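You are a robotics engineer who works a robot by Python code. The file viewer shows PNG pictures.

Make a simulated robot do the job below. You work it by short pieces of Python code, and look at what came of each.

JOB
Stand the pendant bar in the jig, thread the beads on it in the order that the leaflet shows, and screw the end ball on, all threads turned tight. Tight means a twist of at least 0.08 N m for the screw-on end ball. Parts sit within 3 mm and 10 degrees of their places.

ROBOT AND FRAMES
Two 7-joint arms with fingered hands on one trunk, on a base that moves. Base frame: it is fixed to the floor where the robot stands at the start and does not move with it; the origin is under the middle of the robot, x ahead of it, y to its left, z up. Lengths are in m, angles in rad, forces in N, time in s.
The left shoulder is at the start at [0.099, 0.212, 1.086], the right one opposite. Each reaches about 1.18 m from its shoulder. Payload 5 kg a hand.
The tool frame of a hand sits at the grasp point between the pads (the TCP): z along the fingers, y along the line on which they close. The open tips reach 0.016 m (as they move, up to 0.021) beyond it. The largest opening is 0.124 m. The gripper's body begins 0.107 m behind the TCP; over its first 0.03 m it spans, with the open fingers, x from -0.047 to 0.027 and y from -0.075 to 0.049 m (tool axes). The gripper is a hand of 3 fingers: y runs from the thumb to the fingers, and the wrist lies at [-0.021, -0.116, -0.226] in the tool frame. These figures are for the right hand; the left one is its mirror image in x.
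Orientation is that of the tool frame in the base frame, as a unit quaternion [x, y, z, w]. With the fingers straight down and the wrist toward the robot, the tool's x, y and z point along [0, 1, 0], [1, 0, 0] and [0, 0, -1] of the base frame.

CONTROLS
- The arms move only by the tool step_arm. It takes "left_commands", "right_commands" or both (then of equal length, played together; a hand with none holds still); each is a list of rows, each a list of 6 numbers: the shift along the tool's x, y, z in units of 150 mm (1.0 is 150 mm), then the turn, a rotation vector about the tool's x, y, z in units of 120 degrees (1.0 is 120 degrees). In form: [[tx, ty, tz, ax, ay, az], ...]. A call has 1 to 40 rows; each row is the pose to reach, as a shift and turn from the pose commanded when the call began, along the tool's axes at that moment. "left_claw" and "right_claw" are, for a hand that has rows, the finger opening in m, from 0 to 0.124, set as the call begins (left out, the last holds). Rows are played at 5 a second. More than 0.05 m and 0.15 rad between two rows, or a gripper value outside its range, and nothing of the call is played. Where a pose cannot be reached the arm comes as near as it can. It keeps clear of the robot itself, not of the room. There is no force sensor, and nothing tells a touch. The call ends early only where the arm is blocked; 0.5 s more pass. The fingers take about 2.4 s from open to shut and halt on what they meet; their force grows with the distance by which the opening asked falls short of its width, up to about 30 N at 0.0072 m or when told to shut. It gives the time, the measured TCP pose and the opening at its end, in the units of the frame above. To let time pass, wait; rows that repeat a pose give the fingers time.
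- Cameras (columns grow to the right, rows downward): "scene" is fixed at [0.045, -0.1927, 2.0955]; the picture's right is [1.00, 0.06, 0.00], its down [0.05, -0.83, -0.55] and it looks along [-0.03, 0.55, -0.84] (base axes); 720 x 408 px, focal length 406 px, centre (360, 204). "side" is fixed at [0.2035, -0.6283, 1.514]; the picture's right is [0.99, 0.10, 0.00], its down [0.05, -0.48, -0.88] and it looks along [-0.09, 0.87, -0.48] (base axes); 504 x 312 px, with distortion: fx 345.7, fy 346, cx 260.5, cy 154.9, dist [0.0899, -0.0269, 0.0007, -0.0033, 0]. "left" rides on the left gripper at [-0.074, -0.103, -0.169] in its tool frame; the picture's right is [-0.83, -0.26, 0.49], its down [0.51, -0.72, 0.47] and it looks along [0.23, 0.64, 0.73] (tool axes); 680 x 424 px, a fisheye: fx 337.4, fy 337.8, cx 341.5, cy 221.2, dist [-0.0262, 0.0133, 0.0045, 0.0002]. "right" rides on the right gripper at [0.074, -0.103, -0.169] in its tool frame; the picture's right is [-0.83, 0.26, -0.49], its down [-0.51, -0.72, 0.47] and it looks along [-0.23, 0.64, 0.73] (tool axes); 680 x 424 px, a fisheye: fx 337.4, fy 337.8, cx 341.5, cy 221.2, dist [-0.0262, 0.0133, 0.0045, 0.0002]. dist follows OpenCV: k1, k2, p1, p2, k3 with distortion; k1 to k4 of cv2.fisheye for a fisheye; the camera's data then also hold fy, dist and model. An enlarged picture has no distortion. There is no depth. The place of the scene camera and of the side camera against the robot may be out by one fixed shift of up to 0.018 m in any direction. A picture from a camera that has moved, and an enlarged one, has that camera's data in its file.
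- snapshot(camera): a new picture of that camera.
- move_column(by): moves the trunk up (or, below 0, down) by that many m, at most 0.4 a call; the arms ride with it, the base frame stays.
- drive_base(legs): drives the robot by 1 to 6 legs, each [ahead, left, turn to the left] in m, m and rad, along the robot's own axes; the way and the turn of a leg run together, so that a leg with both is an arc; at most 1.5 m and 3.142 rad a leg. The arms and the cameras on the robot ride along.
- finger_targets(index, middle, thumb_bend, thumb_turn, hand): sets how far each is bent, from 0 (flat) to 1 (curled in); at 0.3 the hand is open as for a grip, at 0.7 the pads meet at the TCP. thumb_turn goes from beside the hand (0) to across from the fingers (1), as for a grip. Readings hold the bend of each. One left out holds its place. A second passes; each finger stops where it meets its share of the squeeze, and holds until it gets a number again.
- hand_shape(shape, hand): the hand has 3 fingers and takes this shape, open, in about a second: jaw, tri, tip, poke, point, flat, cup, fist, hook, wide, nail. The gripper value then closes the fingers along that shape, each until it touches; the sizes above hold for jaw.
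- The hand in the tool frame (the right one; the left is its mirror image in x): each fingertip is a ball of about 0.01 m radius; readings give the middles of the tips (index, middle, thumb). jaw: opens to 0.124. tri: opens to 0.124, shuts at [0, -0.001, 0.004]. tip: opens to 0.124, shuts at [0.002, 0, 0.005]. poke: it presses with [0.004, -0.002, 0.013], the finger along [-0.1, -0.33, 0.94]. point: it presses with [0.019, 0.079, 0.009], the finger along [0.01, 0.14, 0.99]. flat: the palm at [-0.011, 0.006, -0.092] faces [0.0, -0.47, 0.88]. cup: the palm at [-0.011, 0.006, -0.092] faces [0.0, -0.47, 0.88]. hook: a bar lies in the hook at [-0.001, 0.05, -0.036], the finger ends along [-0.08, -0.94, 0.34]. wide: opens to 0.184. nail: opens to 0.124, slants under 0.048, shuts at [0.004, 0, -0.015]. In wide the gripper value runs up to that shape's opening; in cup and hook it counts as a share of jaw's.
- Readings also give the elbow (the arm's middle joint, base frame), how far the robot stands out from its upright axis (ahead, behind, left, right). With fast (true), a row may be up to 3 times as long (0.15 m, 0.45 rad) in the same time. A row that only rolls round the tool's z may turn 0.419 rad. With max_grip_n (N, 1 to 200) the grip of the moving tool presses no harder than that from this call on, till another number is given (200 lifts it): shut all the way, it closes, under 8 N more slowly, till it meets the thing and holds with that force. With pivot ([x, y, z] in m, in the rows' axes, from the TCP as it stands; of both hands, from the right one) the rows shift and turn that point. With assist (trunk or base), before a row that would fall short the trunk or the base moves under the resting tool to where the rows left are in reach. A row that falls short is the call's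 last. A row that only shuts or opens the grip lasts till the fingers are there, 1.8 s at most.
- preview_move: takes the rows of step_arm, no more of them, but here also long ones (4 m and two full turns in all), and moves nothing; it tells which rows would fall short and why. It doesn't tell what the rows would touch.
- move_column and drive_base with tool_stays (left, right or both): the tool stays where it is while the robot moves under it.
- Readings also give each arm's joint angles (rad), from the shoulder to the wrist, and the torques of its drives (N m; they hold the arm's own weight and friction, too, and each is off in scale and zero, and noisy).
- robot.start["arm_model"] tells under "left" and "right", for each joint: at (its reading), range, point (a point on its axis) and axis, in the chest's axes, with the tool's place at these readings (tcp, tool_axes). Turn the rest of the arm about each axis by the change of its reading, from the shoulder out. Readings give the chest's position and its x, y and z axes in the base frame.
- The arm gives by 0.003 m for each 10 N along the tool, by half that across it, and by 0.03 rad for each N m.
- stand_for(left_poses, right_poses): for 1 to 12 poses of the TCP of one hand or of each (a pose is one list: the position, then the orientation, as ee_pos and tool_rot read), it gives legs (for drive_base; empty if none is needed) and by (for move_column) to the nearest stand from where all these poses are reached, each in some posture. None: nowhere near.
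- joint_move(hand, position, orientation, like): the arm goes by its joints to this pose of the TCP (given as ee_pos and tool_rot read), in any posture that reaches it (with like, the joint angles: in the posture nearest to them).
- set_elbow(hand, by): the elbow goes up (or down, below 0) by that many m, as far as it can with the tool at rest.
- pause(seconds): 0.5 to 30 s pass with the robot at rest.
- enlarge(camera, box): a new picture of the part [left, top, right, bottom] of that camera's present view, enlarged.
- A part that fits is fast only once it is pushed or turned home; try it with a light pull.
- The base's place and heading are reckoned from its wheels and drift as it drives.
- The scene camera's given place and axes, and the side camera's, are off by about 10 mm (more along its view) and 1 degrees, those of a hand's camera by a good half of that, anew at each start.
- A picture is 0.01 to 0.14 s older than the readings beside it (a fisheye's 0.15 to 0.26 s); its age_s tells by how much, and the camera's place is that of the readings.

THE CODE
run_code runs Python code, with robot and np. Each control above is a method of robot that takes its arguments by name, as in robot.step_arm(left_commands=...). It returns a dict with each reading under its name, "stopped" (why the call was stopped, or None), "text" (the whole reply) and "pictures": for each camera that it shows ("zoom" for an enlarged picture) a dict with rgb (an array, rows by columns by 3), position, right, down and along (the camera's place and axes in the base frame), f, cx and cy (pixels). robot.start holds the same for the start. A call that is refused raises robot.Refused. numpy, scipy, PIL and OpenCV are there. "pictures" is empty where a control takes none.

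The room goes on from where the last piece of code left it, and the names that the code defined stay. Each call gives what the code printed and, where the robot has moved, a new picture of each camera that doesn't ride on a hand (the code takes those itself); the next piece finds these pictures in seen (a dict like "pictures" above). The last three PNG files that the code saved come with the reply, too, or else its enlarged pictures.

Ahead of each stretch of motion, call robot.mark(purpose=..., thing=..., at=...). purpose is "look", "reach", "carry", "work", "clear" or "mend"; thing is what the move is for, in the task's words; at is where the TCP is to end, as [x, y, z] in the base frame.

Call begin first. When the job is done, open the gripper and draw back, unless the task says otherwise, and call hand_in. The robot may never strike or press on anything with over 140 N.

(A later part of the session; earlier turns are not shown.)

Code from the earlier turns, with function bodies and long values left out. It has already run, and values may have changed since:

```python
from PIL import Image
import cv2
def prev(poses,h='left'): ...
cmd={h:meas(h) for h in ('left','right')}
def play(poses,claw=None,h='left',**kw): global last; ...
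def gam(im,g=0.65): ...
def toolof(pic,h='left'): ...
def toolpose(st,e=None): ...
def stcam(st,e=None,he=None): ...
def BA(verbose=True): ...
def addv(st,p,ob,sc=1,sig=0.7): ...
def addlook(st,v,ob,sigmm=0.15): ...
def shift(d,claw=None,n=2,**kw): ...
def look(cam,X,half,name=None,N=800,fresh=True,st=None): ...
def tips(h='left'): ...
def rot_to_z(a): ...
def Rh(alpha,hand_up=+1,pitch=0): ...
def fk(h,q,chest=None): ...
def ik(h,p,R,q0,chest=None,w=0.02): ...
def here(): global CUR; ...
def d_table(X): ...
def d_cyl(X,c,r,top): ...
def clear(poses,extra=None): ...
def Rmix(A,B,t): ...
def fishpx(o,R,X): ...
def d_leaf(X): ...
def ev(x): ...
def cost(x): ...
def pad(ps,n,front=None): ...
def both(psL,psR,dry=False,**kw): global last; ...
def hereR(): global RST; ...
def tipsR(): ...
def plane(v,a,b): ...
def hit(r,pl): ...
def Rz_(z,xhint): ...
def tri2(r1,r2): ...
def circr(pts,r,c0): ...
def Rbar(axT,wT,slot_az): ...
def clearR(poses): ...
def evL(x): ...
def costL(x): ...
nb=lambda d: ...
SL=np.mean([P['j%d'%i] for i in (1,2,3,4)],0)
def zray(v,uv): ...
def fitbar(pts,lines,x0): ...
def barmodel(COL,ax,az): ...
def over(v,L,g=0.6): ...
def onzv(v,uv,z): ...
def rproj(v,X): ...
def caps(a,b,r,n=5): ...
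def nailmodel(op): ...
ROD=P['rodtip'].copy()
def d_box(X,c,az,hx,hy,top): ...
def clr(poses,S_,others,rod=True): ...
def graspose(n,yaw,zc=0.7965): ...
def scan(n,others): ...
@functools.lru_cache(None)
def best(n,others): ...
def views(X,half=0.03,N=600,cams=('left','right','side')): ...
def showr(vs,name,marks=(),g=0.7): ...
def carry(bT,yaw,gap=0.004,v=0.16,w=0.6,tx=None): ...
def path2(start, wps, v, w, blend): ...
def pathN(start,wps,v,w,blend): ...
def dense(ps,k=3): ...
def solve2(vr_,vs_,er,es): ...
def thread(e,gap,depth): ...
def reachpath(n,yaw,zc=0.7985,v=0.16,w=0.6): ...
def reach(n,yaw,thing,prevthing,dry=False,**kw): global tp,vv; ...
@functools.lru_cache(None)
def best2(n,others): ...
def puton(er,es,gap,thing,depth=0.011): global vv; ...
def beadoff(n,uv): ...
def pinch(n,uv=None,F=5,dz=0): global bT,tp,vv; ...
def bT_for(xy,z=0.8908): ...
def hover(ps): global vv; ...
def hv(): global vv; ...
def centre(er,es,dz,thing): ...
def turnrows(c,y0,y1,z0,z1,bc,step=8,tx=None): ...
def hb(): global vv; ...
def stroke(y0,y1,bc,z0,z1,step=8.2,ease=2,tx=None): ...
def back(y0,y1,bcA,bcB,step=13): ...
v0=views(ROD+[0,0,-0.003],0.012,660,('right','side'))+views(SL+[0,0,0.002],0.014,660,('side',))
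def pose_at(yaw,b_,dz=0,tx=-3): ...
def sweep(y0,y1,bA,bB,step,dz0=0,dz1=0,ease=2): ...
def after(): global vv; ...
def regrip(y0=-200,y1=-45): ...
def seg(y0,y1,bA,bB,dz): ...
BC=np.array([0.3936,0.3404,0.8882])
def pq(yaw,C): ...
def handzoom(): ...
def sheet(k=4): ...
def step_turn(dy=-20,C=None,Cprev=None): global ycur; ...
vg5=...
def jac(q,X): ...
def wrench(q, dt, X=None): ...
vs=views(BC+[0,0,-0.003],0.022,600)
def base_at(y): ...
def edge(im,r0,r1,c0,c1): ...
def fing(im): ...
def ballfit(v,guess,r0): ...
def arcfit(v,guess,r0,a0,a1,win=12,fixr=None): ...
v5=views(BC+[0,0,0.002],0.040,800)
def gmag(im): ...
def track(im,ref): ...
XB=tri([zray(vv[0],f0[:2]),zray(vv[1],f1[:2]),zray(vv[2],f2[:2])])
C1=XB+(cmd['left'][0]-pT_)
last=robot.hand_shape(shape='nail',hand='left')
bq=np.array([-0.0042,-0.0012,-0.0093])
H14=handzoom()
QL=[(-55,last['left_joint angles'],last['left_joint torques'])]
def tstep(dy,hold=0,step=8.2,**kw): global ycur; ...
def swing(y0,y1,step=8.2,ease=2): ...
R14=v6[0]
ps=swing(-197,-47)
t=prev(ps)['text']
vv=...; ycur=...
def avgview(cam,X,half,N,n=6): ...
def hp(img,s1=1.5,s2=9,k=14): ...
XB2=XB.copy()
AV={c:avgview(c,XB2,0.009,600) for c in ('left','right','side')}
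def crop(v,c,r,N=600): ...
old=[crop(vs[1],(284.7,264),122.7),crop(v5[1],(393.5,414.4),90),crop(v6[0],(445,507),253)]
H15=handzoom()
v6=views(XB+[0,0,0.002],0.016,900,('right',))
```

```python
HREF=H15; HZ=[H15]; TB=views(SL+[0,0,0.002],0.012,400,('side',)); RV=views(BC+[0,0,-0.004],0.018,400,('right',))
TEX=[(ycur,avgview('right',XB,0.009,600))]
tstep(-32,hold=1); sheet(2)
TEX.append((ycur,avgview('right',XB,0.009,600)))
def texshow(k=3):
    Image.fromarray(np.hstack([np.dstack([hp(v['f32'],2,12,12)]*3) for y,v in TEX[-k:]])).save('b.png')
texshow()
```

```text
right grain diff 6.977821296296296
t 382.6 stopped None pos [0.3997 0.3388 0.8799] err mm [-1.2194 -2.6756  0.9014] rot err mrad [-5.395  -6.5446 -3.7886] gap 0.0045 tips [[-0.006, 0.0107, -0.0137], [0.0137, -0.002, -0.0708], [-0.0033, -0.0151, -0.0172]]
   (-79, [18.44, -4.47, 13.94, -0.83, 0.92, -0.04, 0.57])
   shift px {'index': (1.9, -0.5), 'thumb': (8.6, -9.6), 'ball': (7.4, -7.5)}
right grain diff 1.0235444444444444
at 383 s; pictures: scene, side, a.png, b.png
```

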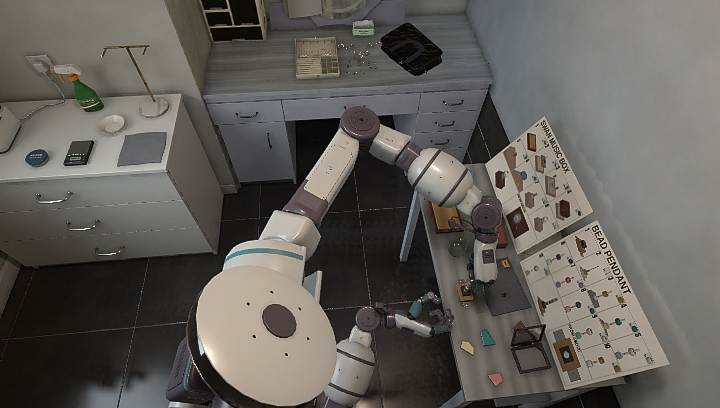

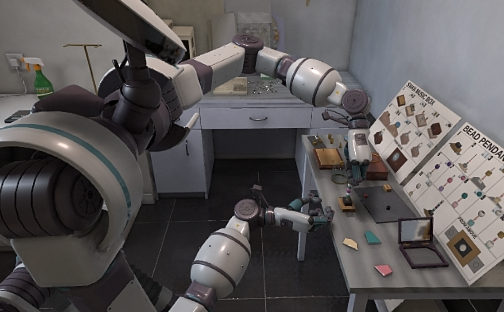

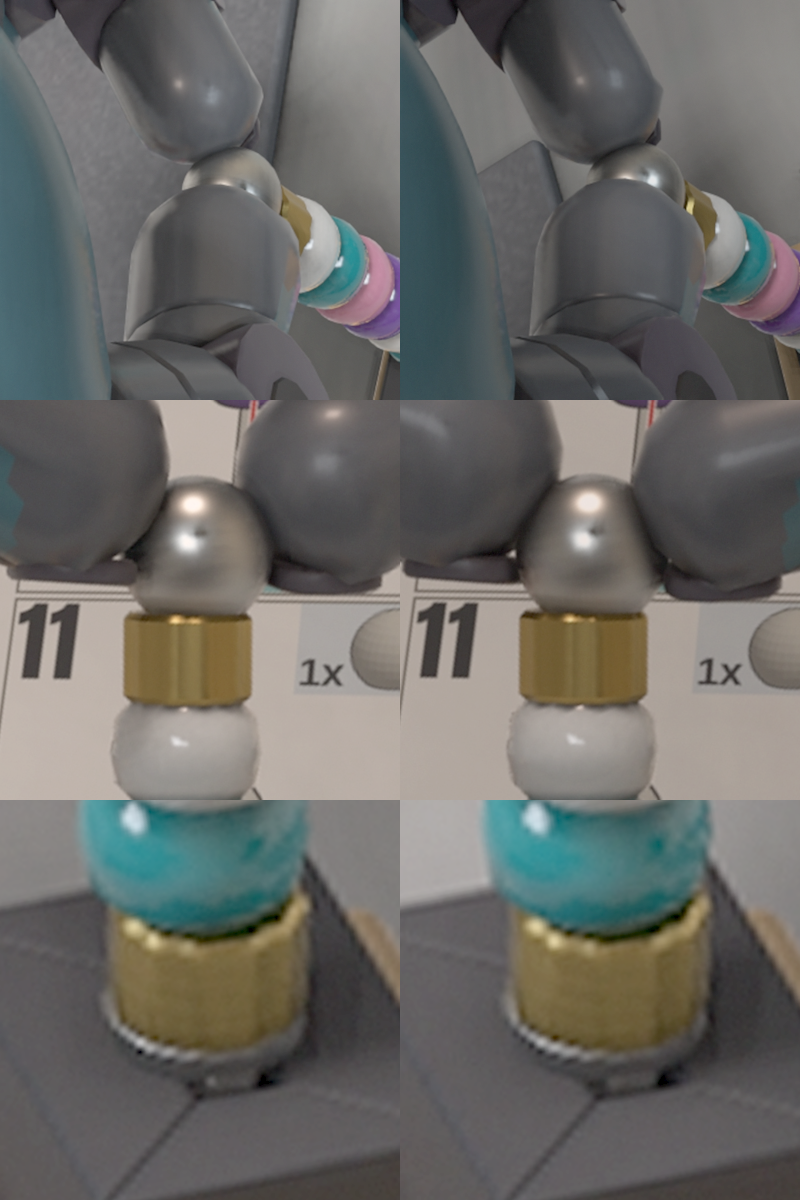

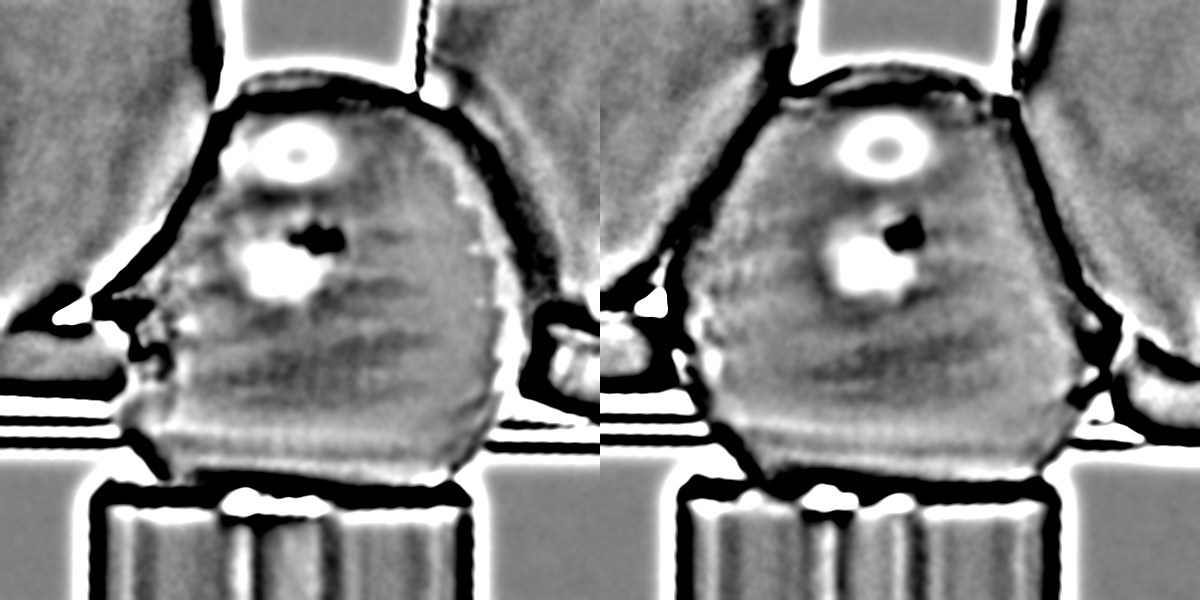

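```python
def hgt(v,cx,cy,name=''):
    s=1/v['mmpx'] if v['mmpx']>0.01 else 0.001/v['mmpx']
    f=arcfit(v,(cx,cy),6.92*s,-215,35,win=0.6*s)
    g=cv2.GaussianBlur(v['rgb'].astype(np.float32),(0,0),s/12)
    # gold/white border in the middle, and the spacer's top in the middle
    def bord(y0,y1,x0,x1):
        col=(g[...,0]-g[...,2])/(g.sum(2)+10); p=col[int(y0):int(y1),int(x0):int(x1)].mean(1); d=np.abs(np.gradient(p)); k=d.argmax(); lo,hi=max(0,k-int(s*0.3)),k+int(s*0.3)+1
        return int(y0)+(d[lo:hi]**2*np.arange(len(d))[lo:hi]).sum()/(d[lo:hi]**2).sum()
    t=np.mean([bord(f[1]+4.6*s,f[1]+7.2*s,f[0]+a*s,f[0]+(a+1)*s) for a in (-4,-3,2,3)]); b=np.mean([bord(f[1]+12.5*s,f[1]+15.5*s,f[0]+a*s,f[0]+(a+1)*s) for a in (-3,-2,-1,0,1,2)])
    print(name,'r %.2f  top %.2f  bottom %.2f  mid %.2f'%(f[2]/s,(t-f[1])/s,(b-f[1])/s,((t+b)/2-f[1])/s))
print(vs[1]['mmpx'])
hgt(vs[1],284.7,264,'L91 '); hgt(v5[1],393.5,414.4,'L100'); hgt(vv[1],316,320,'L110')
for n in ('v0','vg5'):
    v=globals()[n][0]; print(n,v['cam'],v['mmpx'],v['rgb'].shape)
Image.fromarray(np.hstack([gam(v0[0]['rgb'],0.7),gam(vg5[0]['rgb'],0.7),gam(views(ROD+[0,0,-0.003],0.012,660,('right',))[0]['rgb'],0.7)])).save('a.png')
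```

```text
0.07333333333333333
L91  r 6.90  top 5.90  bottom 14.14  mid 10.02
L100 r 6.90  top 5.54  bottom 13.86  mid 9.70
L110 r 6.91  top 5.64  bottom 13.84  mid 9.74
v0 right 0.03636363636363636 (660, 660, 3)
vg5 right 0.03636363636363636 (660, 660, 3)
at 383 s; pictures: a.png
```

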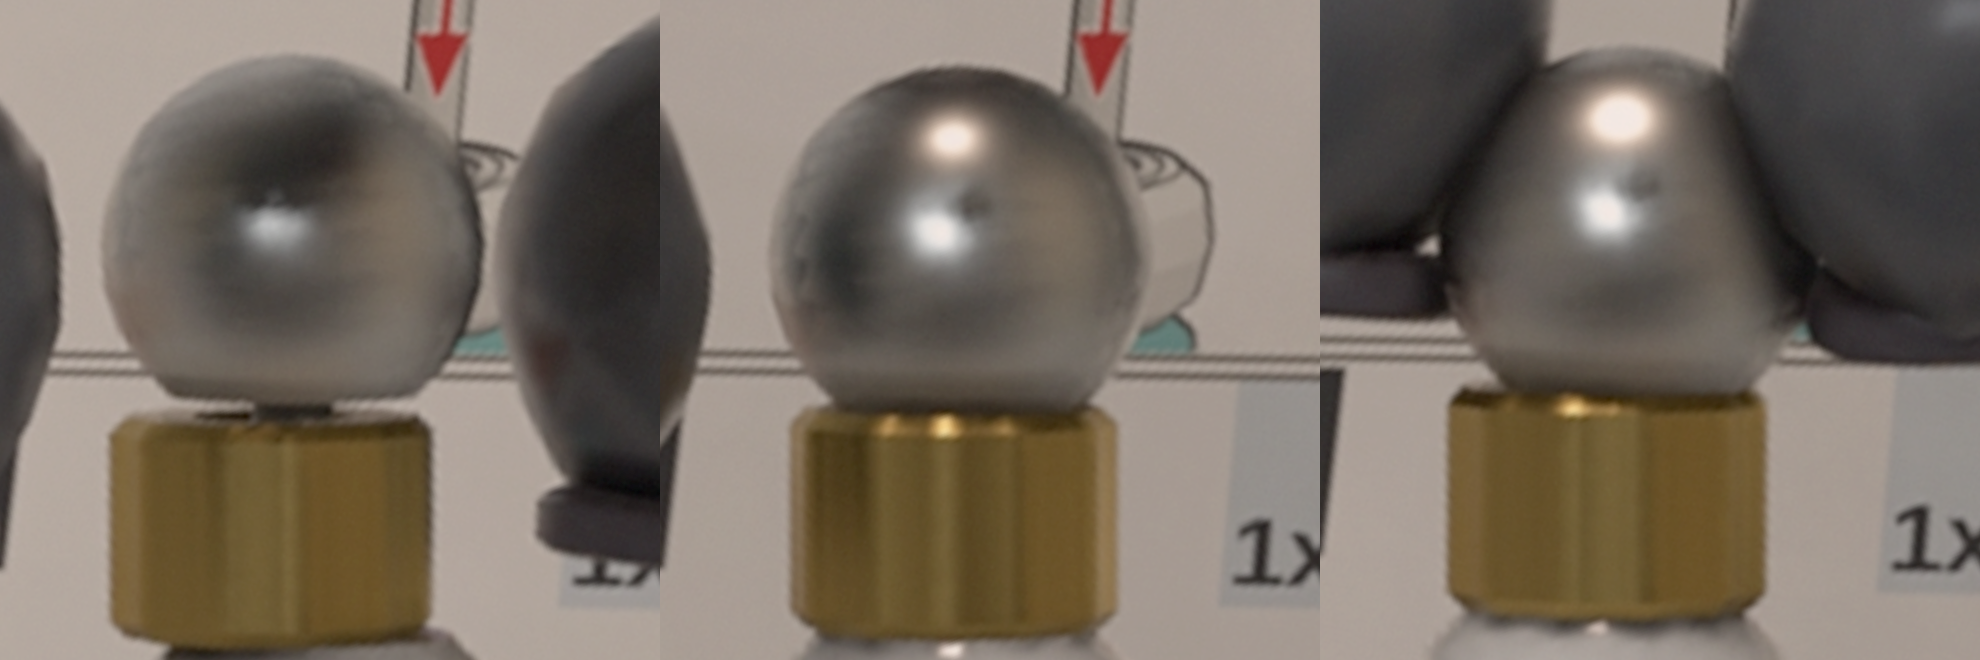

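```python
def absz(V,g1,g2,name):
    s=1/V[1]['mmpx']
    f1=arcfit(V[1],g1,6.92*s,-215,35,win=0.6*s); f2=arcfit(V[2],g2,6.92*s,-200,20,win=0.7*s,fixr=6.92*s)
    r1=zray(V[1],f1[:2]); r2=zray(V[2],f2[:2])
    o1,d1=r1[0],r1[1]; o2,d2=r2[0],r2[1]
    t=np.linalg.solve(np.c_[d1[:2],-d2[:2]],(o2-o1)[:2]); X=o2+t[1]*d2
    print(name,f1.round(1),f2.round(1),(X*1000).round(2),'z by right %.2f'%((o1+t[0]*d1)[2]*1000)); return X
absz(vs,(284.7,264),(309,258),'L91 '); absz(v5,(393.5,414.4),(404.8,415.4),'L100'); absz(vv,(316,320),(322,328),'L110')
```

```text
L91  [284.6 264.1  94.1] [307.9 256.4  94.4] [394.49 341.91 887.93] z by right 887.77
L100 [393.4 414.5  69. ] [404.9 414.9  69.2] [394.28 341.34 887.76] z by right 888.70
L110 [316.7 321.4  92.1] [320.8 326.4  92.3] [394.42 341.52 887.66] z by right 888.30
at 383 s; pictures: none, as the robot has not moved
```

```python
robot.mark(purpose='work',thing='end ball',at=[float(x) for x in pq(-95,C1)[0]])
Ha=HZ[-1]
play([cmd['left']]*7,claw=0.0,max_grip_n=26); print(last['left_joint torques'])
Hb=handzoom(); print('squeeze',track(Hb,Ha))
HZ.append(Hb); TB.extend(views(SL+[0,0,0.002],0.012,400,('side',))); RV.extend(views(BC+[0,0,-0.004],0.018,400,('right',)))
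HREF=Hb
tr=track(Hb,Ha)
if abs(tr['ball'][0])<20 and abs(tr['ball'][1])<22: tstep(-16)
sheet(3)
```

```text
t 384.1 stopped None pos [0.3996 0.34   0.8794] err mm [-1.3194 -1.4756  0.4014] rot err mrad [-5.7782 -2.5648 -3.7886] gap 0.0019 tips [[-0.0088, 0.0102, -0.0132], [0.0137, -0.002, -0.0708], [-0.0027, -0.0153, -0.0152]]
[18.73, -5.03, 14.39, -0.3, 0.66, 0.07, 0.55]
squeeze {'index': (27.8, -6.4), 'thumb': (-13.5, 6.7), 'ball': (14.7, 8.6)}
t 385.0 stopped None pos [0.3997 0.3382 0.8794] err mm [-0.947  -2.0906  0.4014] rot err mrad [-10.2515  -5.5577  -4.7606] gap 0.002 tips [[-0.0088, 0.0102, -0.0132], [0.0137, -0.002, -0.0708], [-0.0032, -0.0154, -0.0162]]
   (-95, [19.55, -3.21, 13.16, -1.47, 0.78, 0.43, 0.47])
   shift px {'index': (0.8, 0.8), 'thumb': (3.6, -1.6), 'ball': (1.8, -2.3)}
at 385 s; pictures: scene, side, a.png
```

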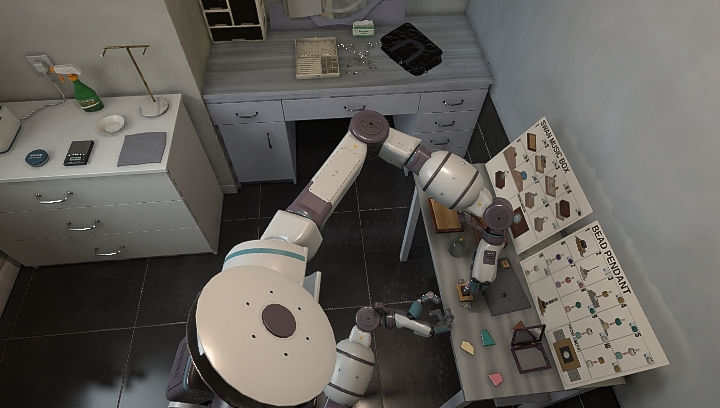

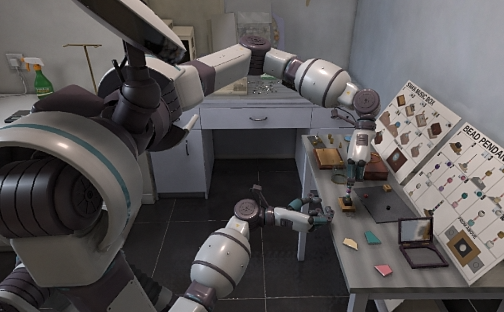

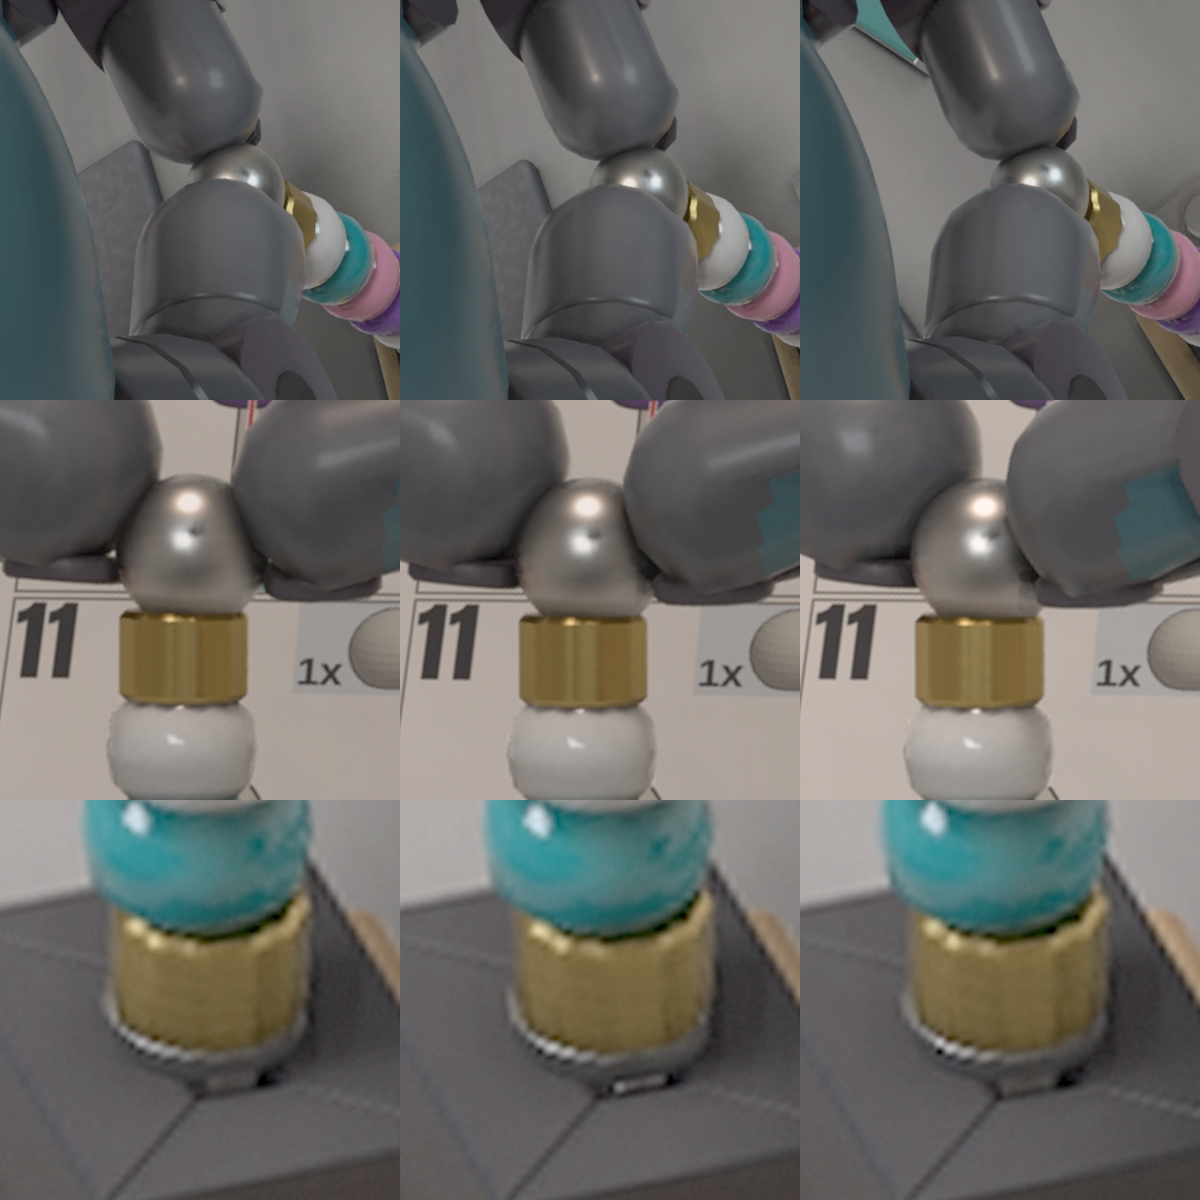

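```python
REG={'index':(180,40,490,230),'thumb':(180,400,460,600),'ball':(410,240,505,330)}
robot.mark(purpose='work',thing='end ball',at=[float(x) for x in pq(-197,C1)[0]])
for dy in (-32,-32,-38):
    tstep(dy)
    tr=track(HZ[-1],HREF)
    if tr['thumb'][0]-tr['index'][0]>9 or abs(tr['ball'][0])>15: break
sheet(4)
```

```text
t 386.5 stopped None pos [0.396  0.3374 0.8807] err mm [-3.1997 -0.9661  1.7014] rot err mrad [-2.5235  5.0613 -3.4201] gap 0.0026 tips [[-0.008, 0.0106, -0.0146], [0.0137, -0.002, -0.0708], [-0.0055, -0.0154, -0.0163]]
   (-127, [22.09, -3.21, 15.13, -1.73, 0.91, 0.73, 0.55])
   shift px {'index': (0.1, 1.5), 'thumb': (30.0, -12.0), 'ball': (13.8, -12.6)}
at 386 s; pictures: scene, side, a.png
```

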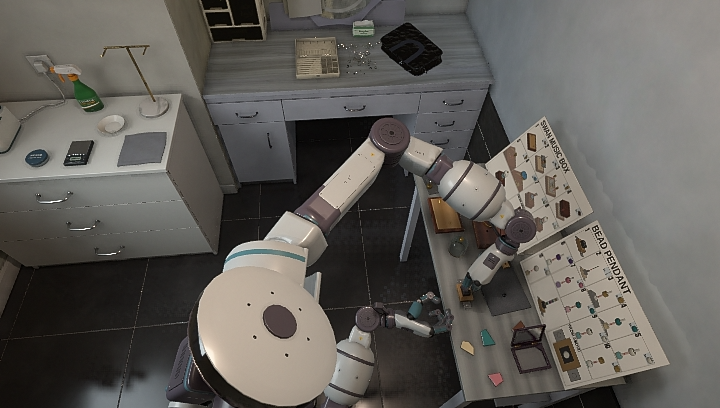

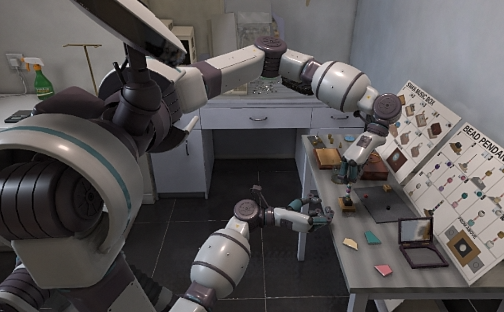

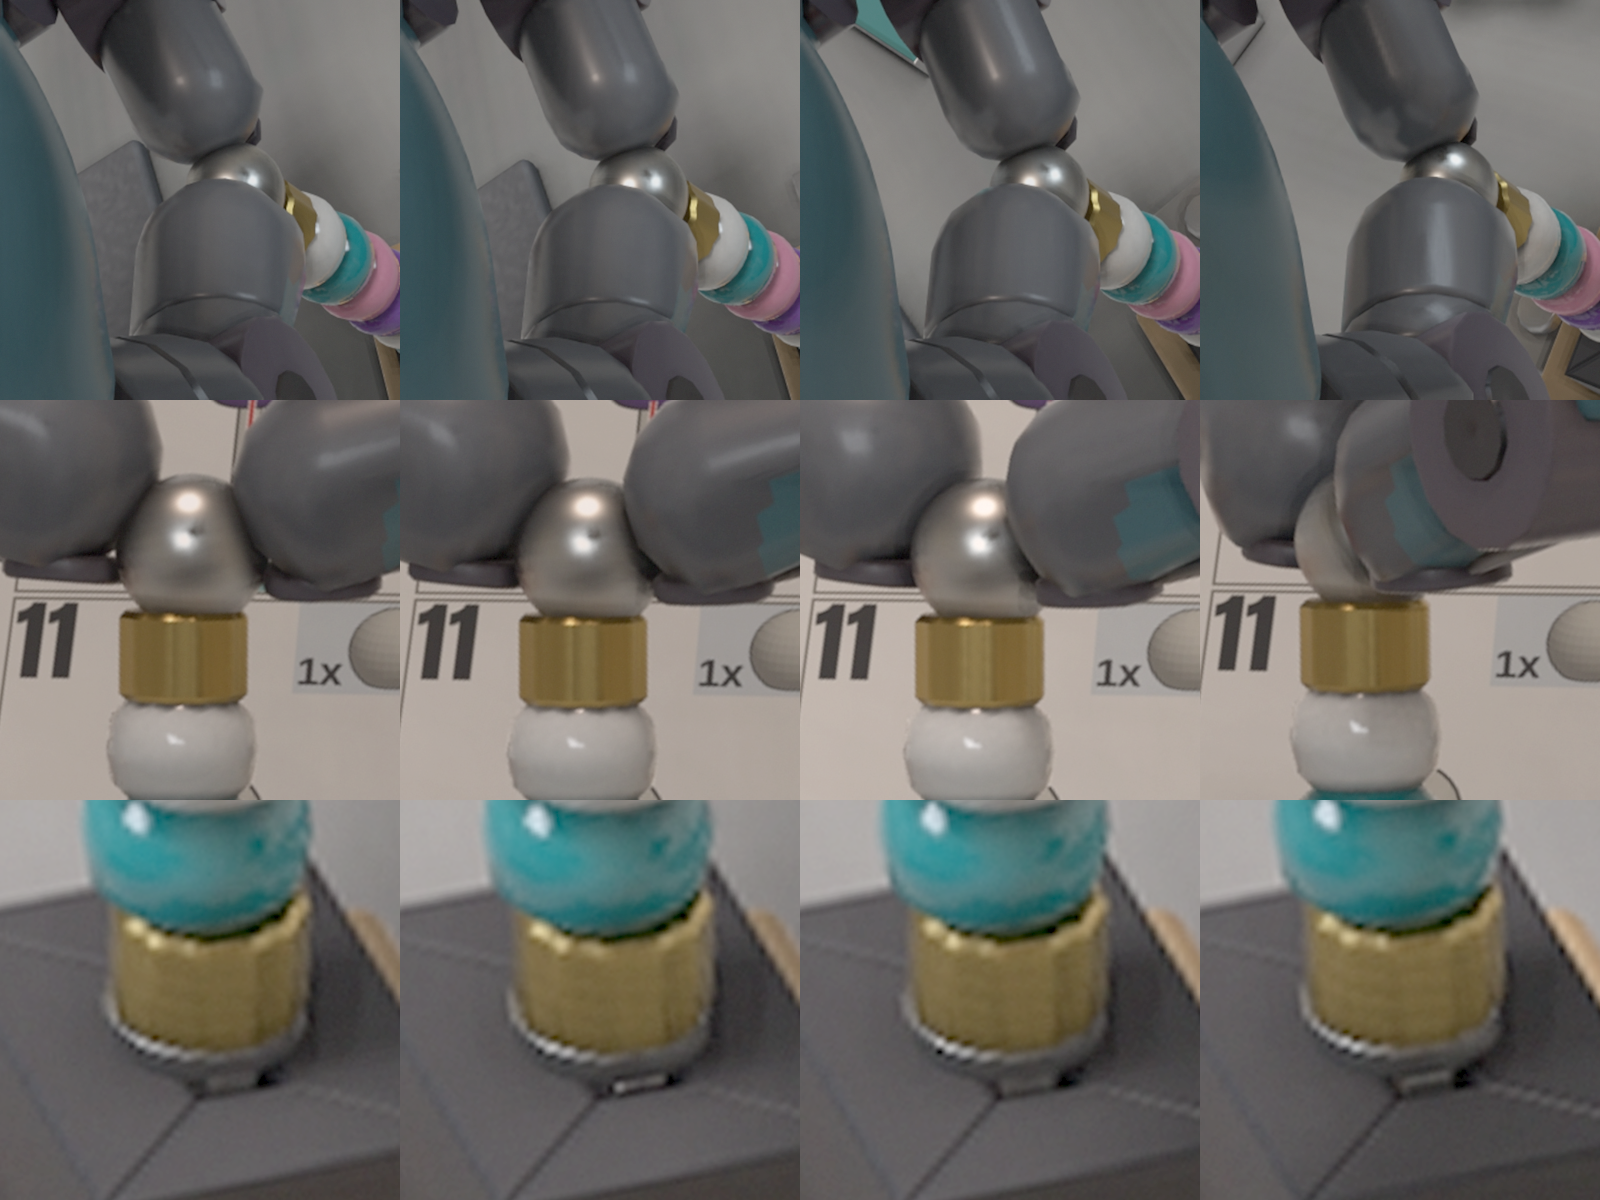

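```python
def track(im,ref,m=80):
    a,b=gmag(im),gmag(ref); a=cv2.copyMakeBorder(a,m,m,m,m,cv2.BORDER_REPLICATE); o={}
    for n,(x0,y0,x1,y1) in REG.items():
        r=cv2.matchTemplate(a[y0:y1+2*m,x0:x1+2*m],b[y0:y1,x0:x1],cv2.TM_CCOEFF_NORMED); j,i=np.unravel_index(r.argmax(),r.shape)
        sub=lambda l,c,h:0.5*(l-h)/(l-2*c+h)
        dx=sub(r[j,i-1],r[j,i],r[j,i+1]) if 0<i<2*m else 0; dy=sub(r[j-1,i],r[j,i],r[j+1,i]) if 0<j<2*m else 0
        o[n]=(round(float(i-m+dx),1),round(float(j-m+dy),1))
    return o
print(track(HZ[-1],HREF))
Hs=[HZ[-1]]
for k in range(2):
    last=robot.pause(seconds=0.5); QL.append((ycur,last['left_joint angles'],last['left_joint torques'])); Hs.append(handzoom()); print(last['clock'],last['left_joint torques'],last['left_fingertips'],track(Hs[-1],HREF))
Image.fromarray(np.hstack([cv2.resize(gam(h,0.55),(640,640)) for h in (HREF,Hs[0],Hs[-1])])).save('a.png')
for r in QL: print(r[0],r[2])
```

```text
{'index': (0.1, 1.5), 'thumb': (33.0, -13.1), 'ball': (13.8, -12.6)}
387.0 [23.47, -3.02, 14.19, -1.62, 0.89, 0.69, 0.52] [[-0.008, 0.0106, -0.0146], [0.0137, -0.002, -0.0708], [-0.0055, -0.0154, -0.0163]] {'index': (-0.2, 1.3), 'thumb': (32.6, -12.9), 'ball': (12.9, -12.9)}
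387.5 [23.56, -3.37, 14.33, -1.93, 0.87, 0.64, 0.53] [[-0.008, 0.0106, -0.0146], [0.0137, -0.002, -0.0708], [-0.0055, -0.0154, -0.0163]] {'index': (-0.2, 1.3), 'thumb': (32.6, -12.8), 'ball': (12.9, -12.9)}
-55 [17.08, -5.44, 16.09, 0.02, 0.78, -0.45, 0.56]
-71 [17.44, -4.51, 14.71, -0.32, 1.11, -0.03, 0.64]
-103 [20.79, -3.77, 14.16, -1.39, 0.88, 0.29, 0.49]
-143 [24.77, -1.88, 14.03, -1.37, 0.96, 0.83, 0.59]
-173 [27.2, -2.72, 14.52, -1.24, 0.8, 1.02, 0.56]
-197 [27.09, -2.76, 15.27, -2.39, 0.63, 1.25, 0.59]
-79 [18.44, -4.47, 13.94, -0.83, 0.92, -0.04, 0.57]
-95 [19.55, -3.21, 13.16, -1.47, 0.78, 0.43, 0.47]
-127 [22.09, -3.21, 15.13, -1.73, 0.91, 0.73, 0.55]
-127 [23.47, -3.02, 14.19, -1.62, 0.89, 0.69, 0.52]
-127 [23.56, -3.37, 14.33, -1.93, 0.87, 0.64, 0.53]
at 387 s; pictures: scene, side, a.png
```

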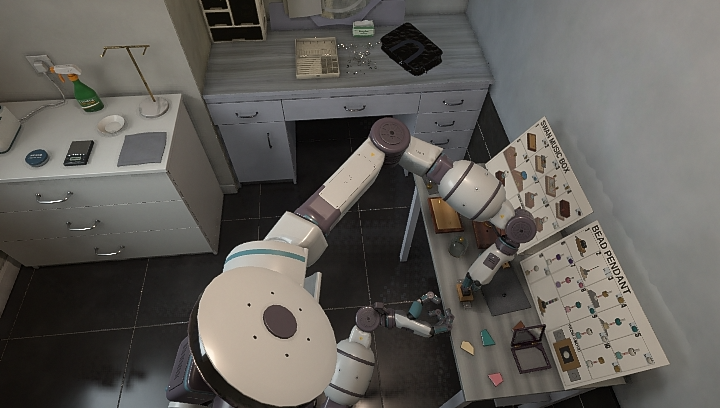

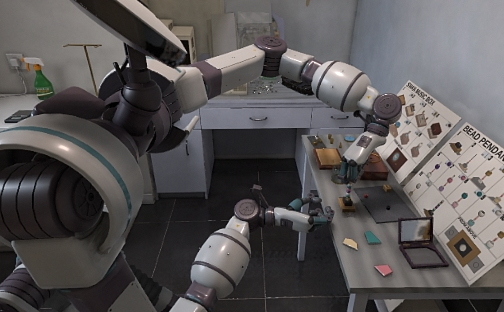

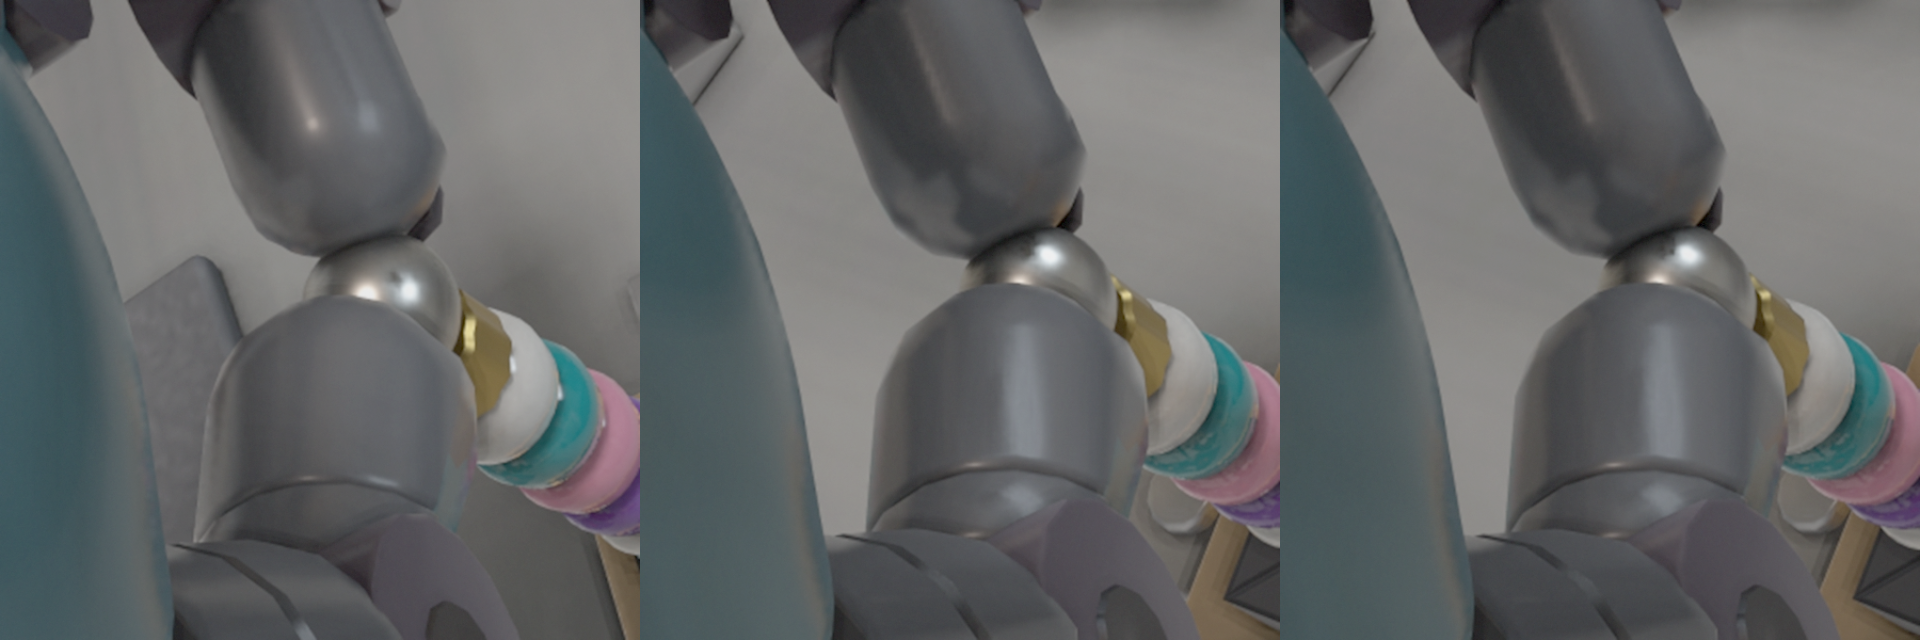

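```python
robot.mark(purpose='work',thing='end ball',at=[float(x) for x in pq(-143,C1)[0]])
for k in range(2):
    tstep(-8,hold=1)
    tr=track(HZ[-1],HREF)
    if tr['thumb'][0]>62: break
sheet(3)
```

```text
t 388.0 stopped None pos [0.3965 0.3373 0.8807] err mm [-2.1889 -0.7337  1.7014] rot err mrad [-7.7104  7.5246 -3.1068] gap 0.0026 tips [[-0.008, 0.0106, -0.0146], [0.0137, -0.002, -0.0708], [-0.0058, -0.0162, -0.0158]]
   (-135, [24.01, -2.35, 13.4, -2.1, 0.65, 0.74, 0.55])
   shift px {'index': (-0.3, 2.2), 'thumb': (36.1, -14.1), 'ball': (13.8, -14.1)}
t 388.8 stopped None pos [0.3951 0.3369 0.8809] err mm [-3.0369 -0.8757  1.9014] rot err mrad [-7.1629  3.5713 -2.2707] gap 0.0026 tips [[-0.008, 0.0106, -0.0146], [0.0137, -0.002, -0.0708], [-0.0058, -0.0162, -0.0158]]
   (-143, [24.59, -3.08, 13.64, -2.08, 0.66, 0.76, 0.6])
   shift px {'index': (-0.4, 2.1), 'thumb': (40.3, -15.7), 'ball': (15.9, -16.3)}
at 389 s; pictures: scene, side, a.png
```

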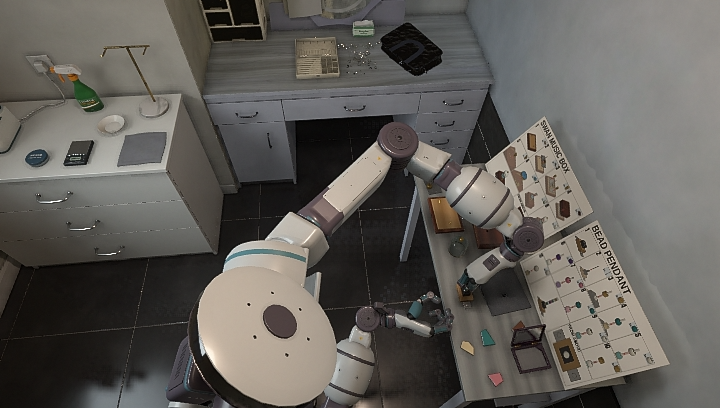

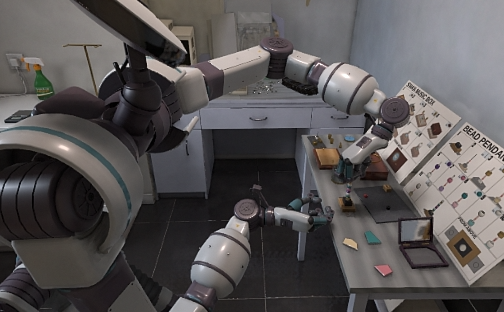

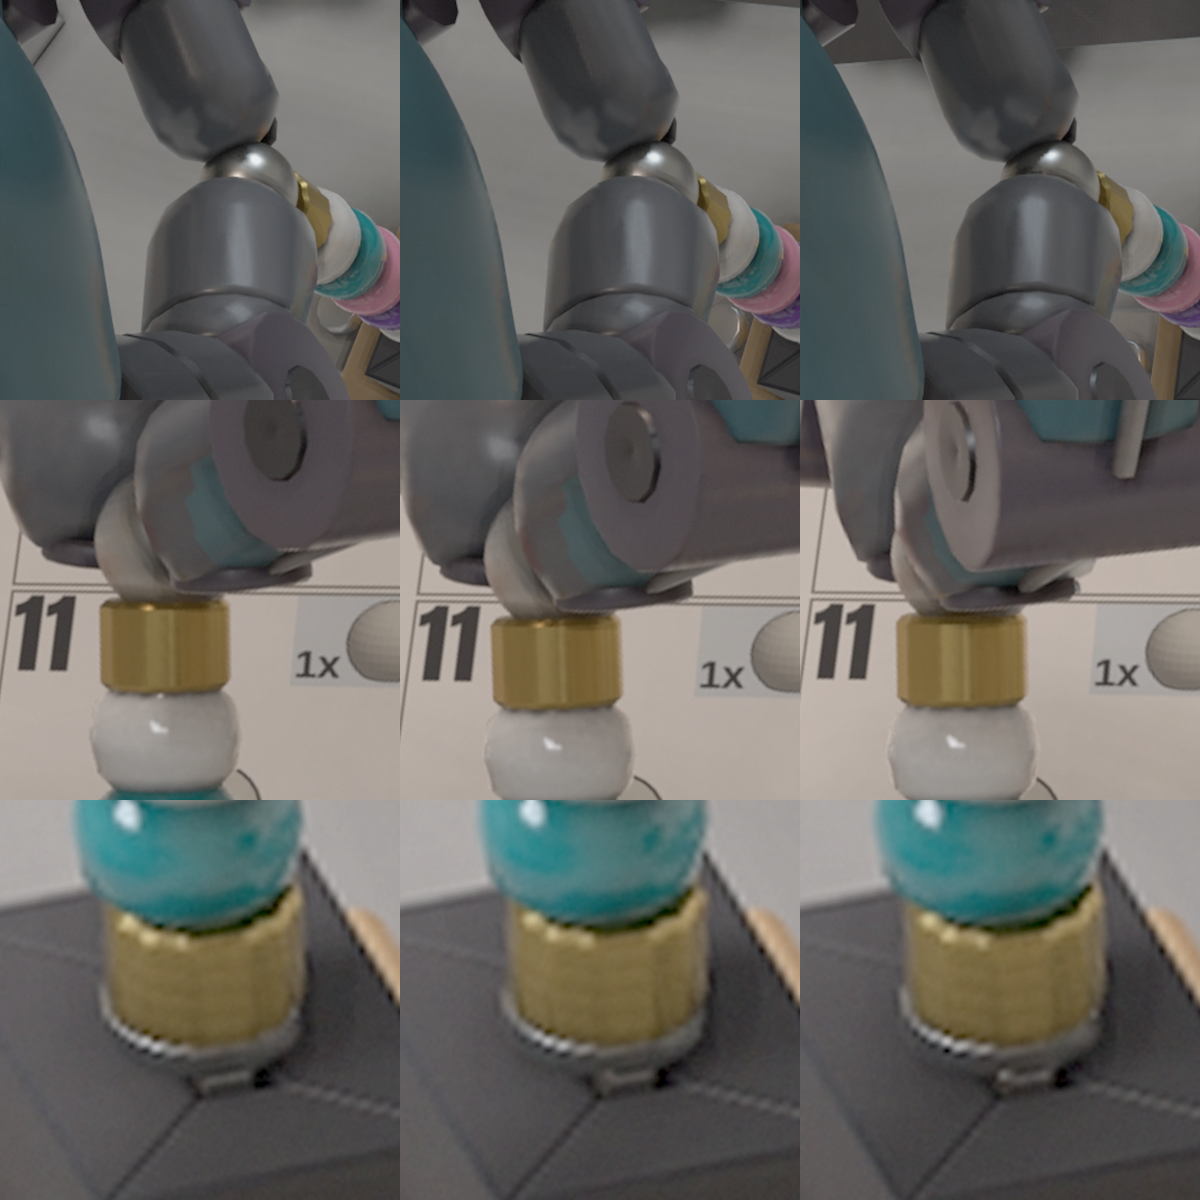

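```python
q=np.array(QL[-1][1]); print(q, QL[3][1])
print('vs 14N stroke',wrench(q,np.array(QL[-1][2])-np.array(QL[3][2])))
print('vs free -144',wrench(q,np.array(QL[-1][2])-np.array([26.35,-2.59,15.21,-1.25,1.39,0.98,0.53])))
print('14N vs free',wrench(q,np.array(QL[3][2])-np.array([26.35,-2.59,15.21,-1.25,1.39,0.98,0.53])))
print(cmd['left'][1].round(2))
pT_,RT_=here()
vv=views(ROD+[0,0,-0.035],0.055,800,('right','side')); showr(vv,'a.png',[XB])
vv=views(XB,0.02,640); showr(vv,'b.png',[XB])
```

```text
[ 2.281  0.998 -1.946  1.599 -0.88   1.58   1.147] [2.262, 0.998, -1.927, 1.597, -0.89, 1.588, 1.155]
vs 14N stroke (array([ 0.675,  0.849, -0.69 ,  0.033]), array([0.269, 0.251, 0.414, 0.04 ]), array([-0. ,  2.3,  0.3,  0.6,  0.1, -0.2, -0.2]))
vs free -144 (array([ 0.73 ,  1.693, -3.533,  0.145]), array([0.269, 0.251, 0.414, 0.04 ]), array([-0. ,  2.1, -0. , -0. ,  0.3, -0.2, -0.3]))
14N vs free (array([ 0.055,  0.844, -2.842,  0.112]), array([0.269, 0.251, 0.414, 0.04 ]), array([ 0. , -0.2, -0.3, -0.6,  0.2,  0. , -0.1]))
[[ 0.6 -0.8  0. ]
 [-0.8 -0.6  0. ]
 [ 0.   0.  -1. ]]
L112 tool at [0.3954 0.3369 0.8801] read-cmd [-3.5654 -1.1558  1.8553]
at 389 s; pictures: a.png, b.png
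```

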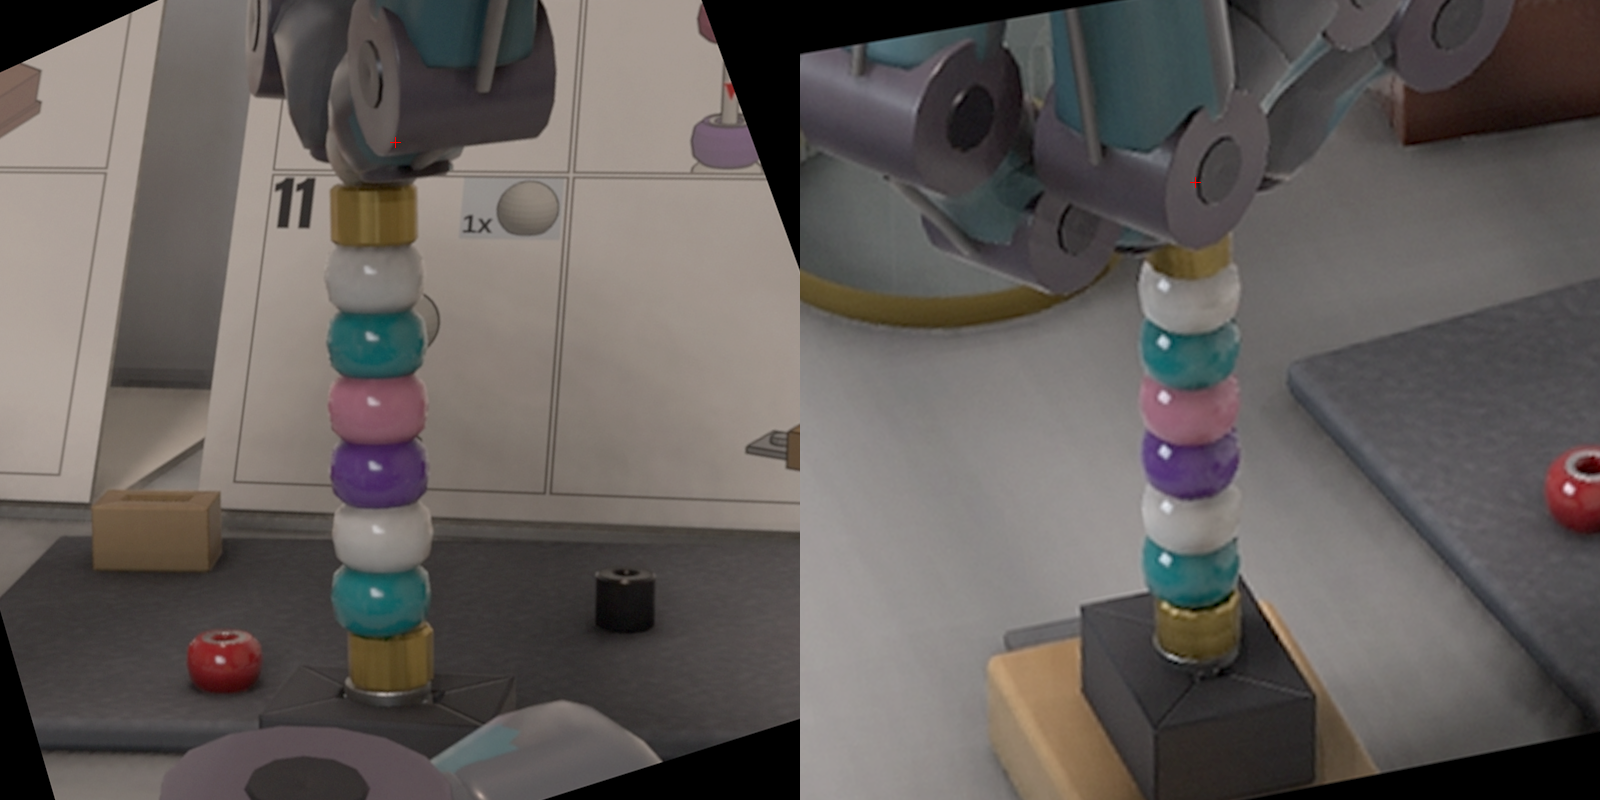

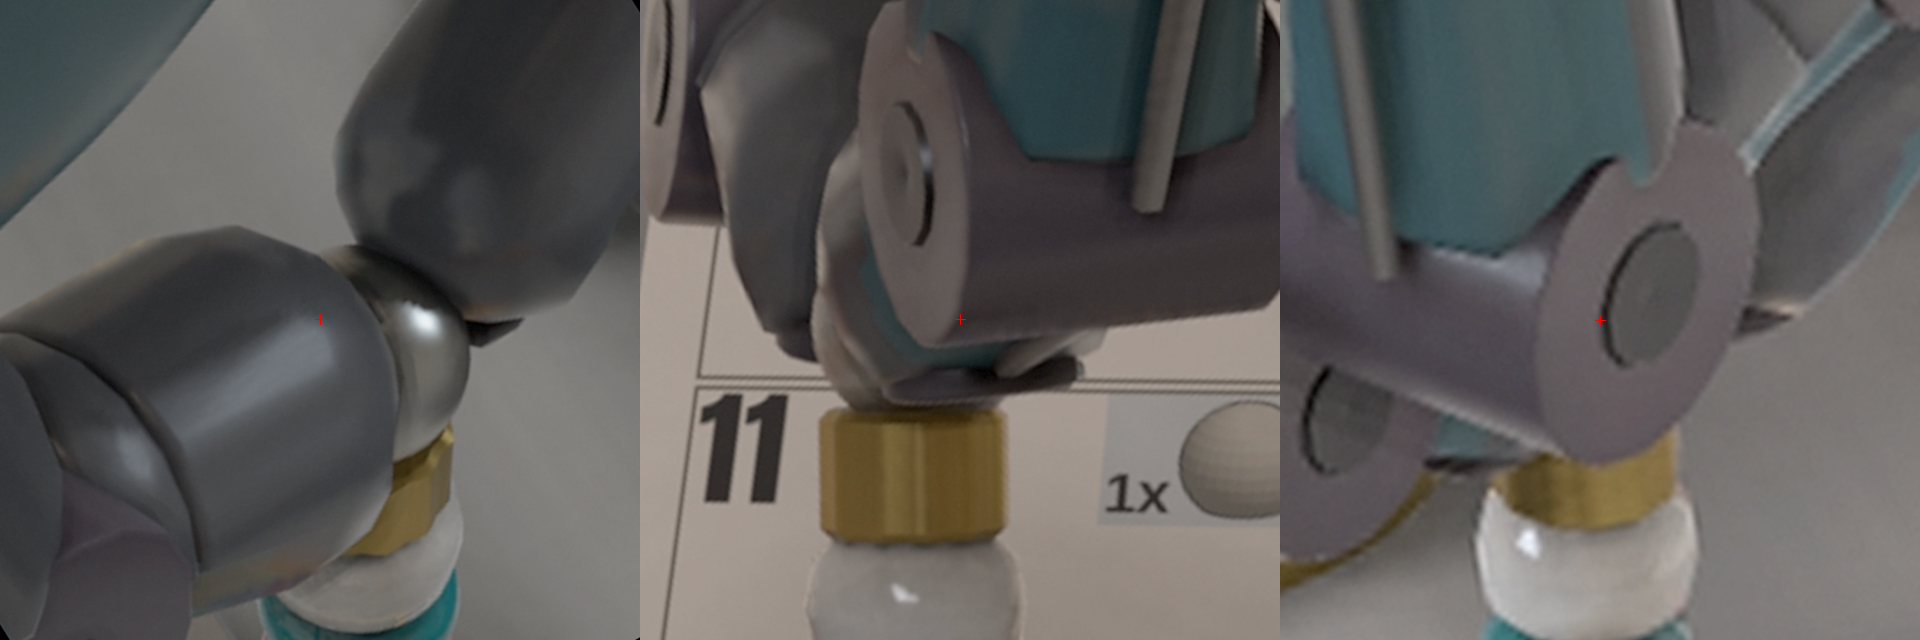

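```python
robot.mark(purpose='work',thing='end ball',at=[float(x) for x in pq(-167,C1)[0]])
for k in range(3):
    if k<2: bq=bq+np.array([-0.0012,-0.0004,0.0002])
    tstep(-8,hold=1)
    tr=track(HZ[-1],HREF)
    if tr['thumb'][0]>65 or tr['ball'][0]>35: break
sheet(4)
```

```text
t 389.4 stopped None pos [0.3956 0.3348 0.8801] err mm [-2.1862 -1.5535  0.9014] rot err mrad [-6.8927  4.0601  1.3041] gap 0.0026 tips [[-0.008, 0.0106, -0.0146], [0.0137, -0.002, -0.0708], [-0.0058, -0.0162, -0.0158]]
   (-151, [25.48, -2.02, 13.73, -1.86, 0.64, 0.88, 0.59])
   shift px {'index': (-1.6, 2.7), 'thumb': (39.2, -15.6), 'ball': (16.5, -16.4)}
t 390.0 stopped None pos [0.3944 0.3344 0.8806] err mm [-2.6657 -0.5737  1.2014] rot err mrad [-1.0312  5.564   0.5268] gap 0.0027 tips [[-0.008, 0.0106, -0.0146], [0.0137, -0.002, -0.0708], [-0.0058, -0.0162, -0.0158]]
   (-159, [25.59, -1.7, 13.3, -1.68, 0.71, 0.77, 0.4])
   shift px {'index': (-1.4, 3.3), 'thumb': (40.1, -16.3), 'ball': (16.9, -17.1)}
t 390.5 stopped None pos [0.3944 0.3332 0.8793] err mm [-1.7035 -1.7714 -0.0986] rot err mrad [-3.7691  8.1069 -3.0807] gap 0.0027 tips [[-0.008, 0.0106, -0.0146], [0.0137, -0.002, -0.0708], [-0.0058, -0.0162, -0.0158]]
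   (-167, [24.88, -2.73, 13.46, -1.61, 0.7, 0.86, 0.49])
   shift px {'index': (-0.7, 3.0), 'thumb': (43.2, -18.2), 'ball': (18.2, -18.9)}
at 391 s; pictures: scene, side, a.png
```

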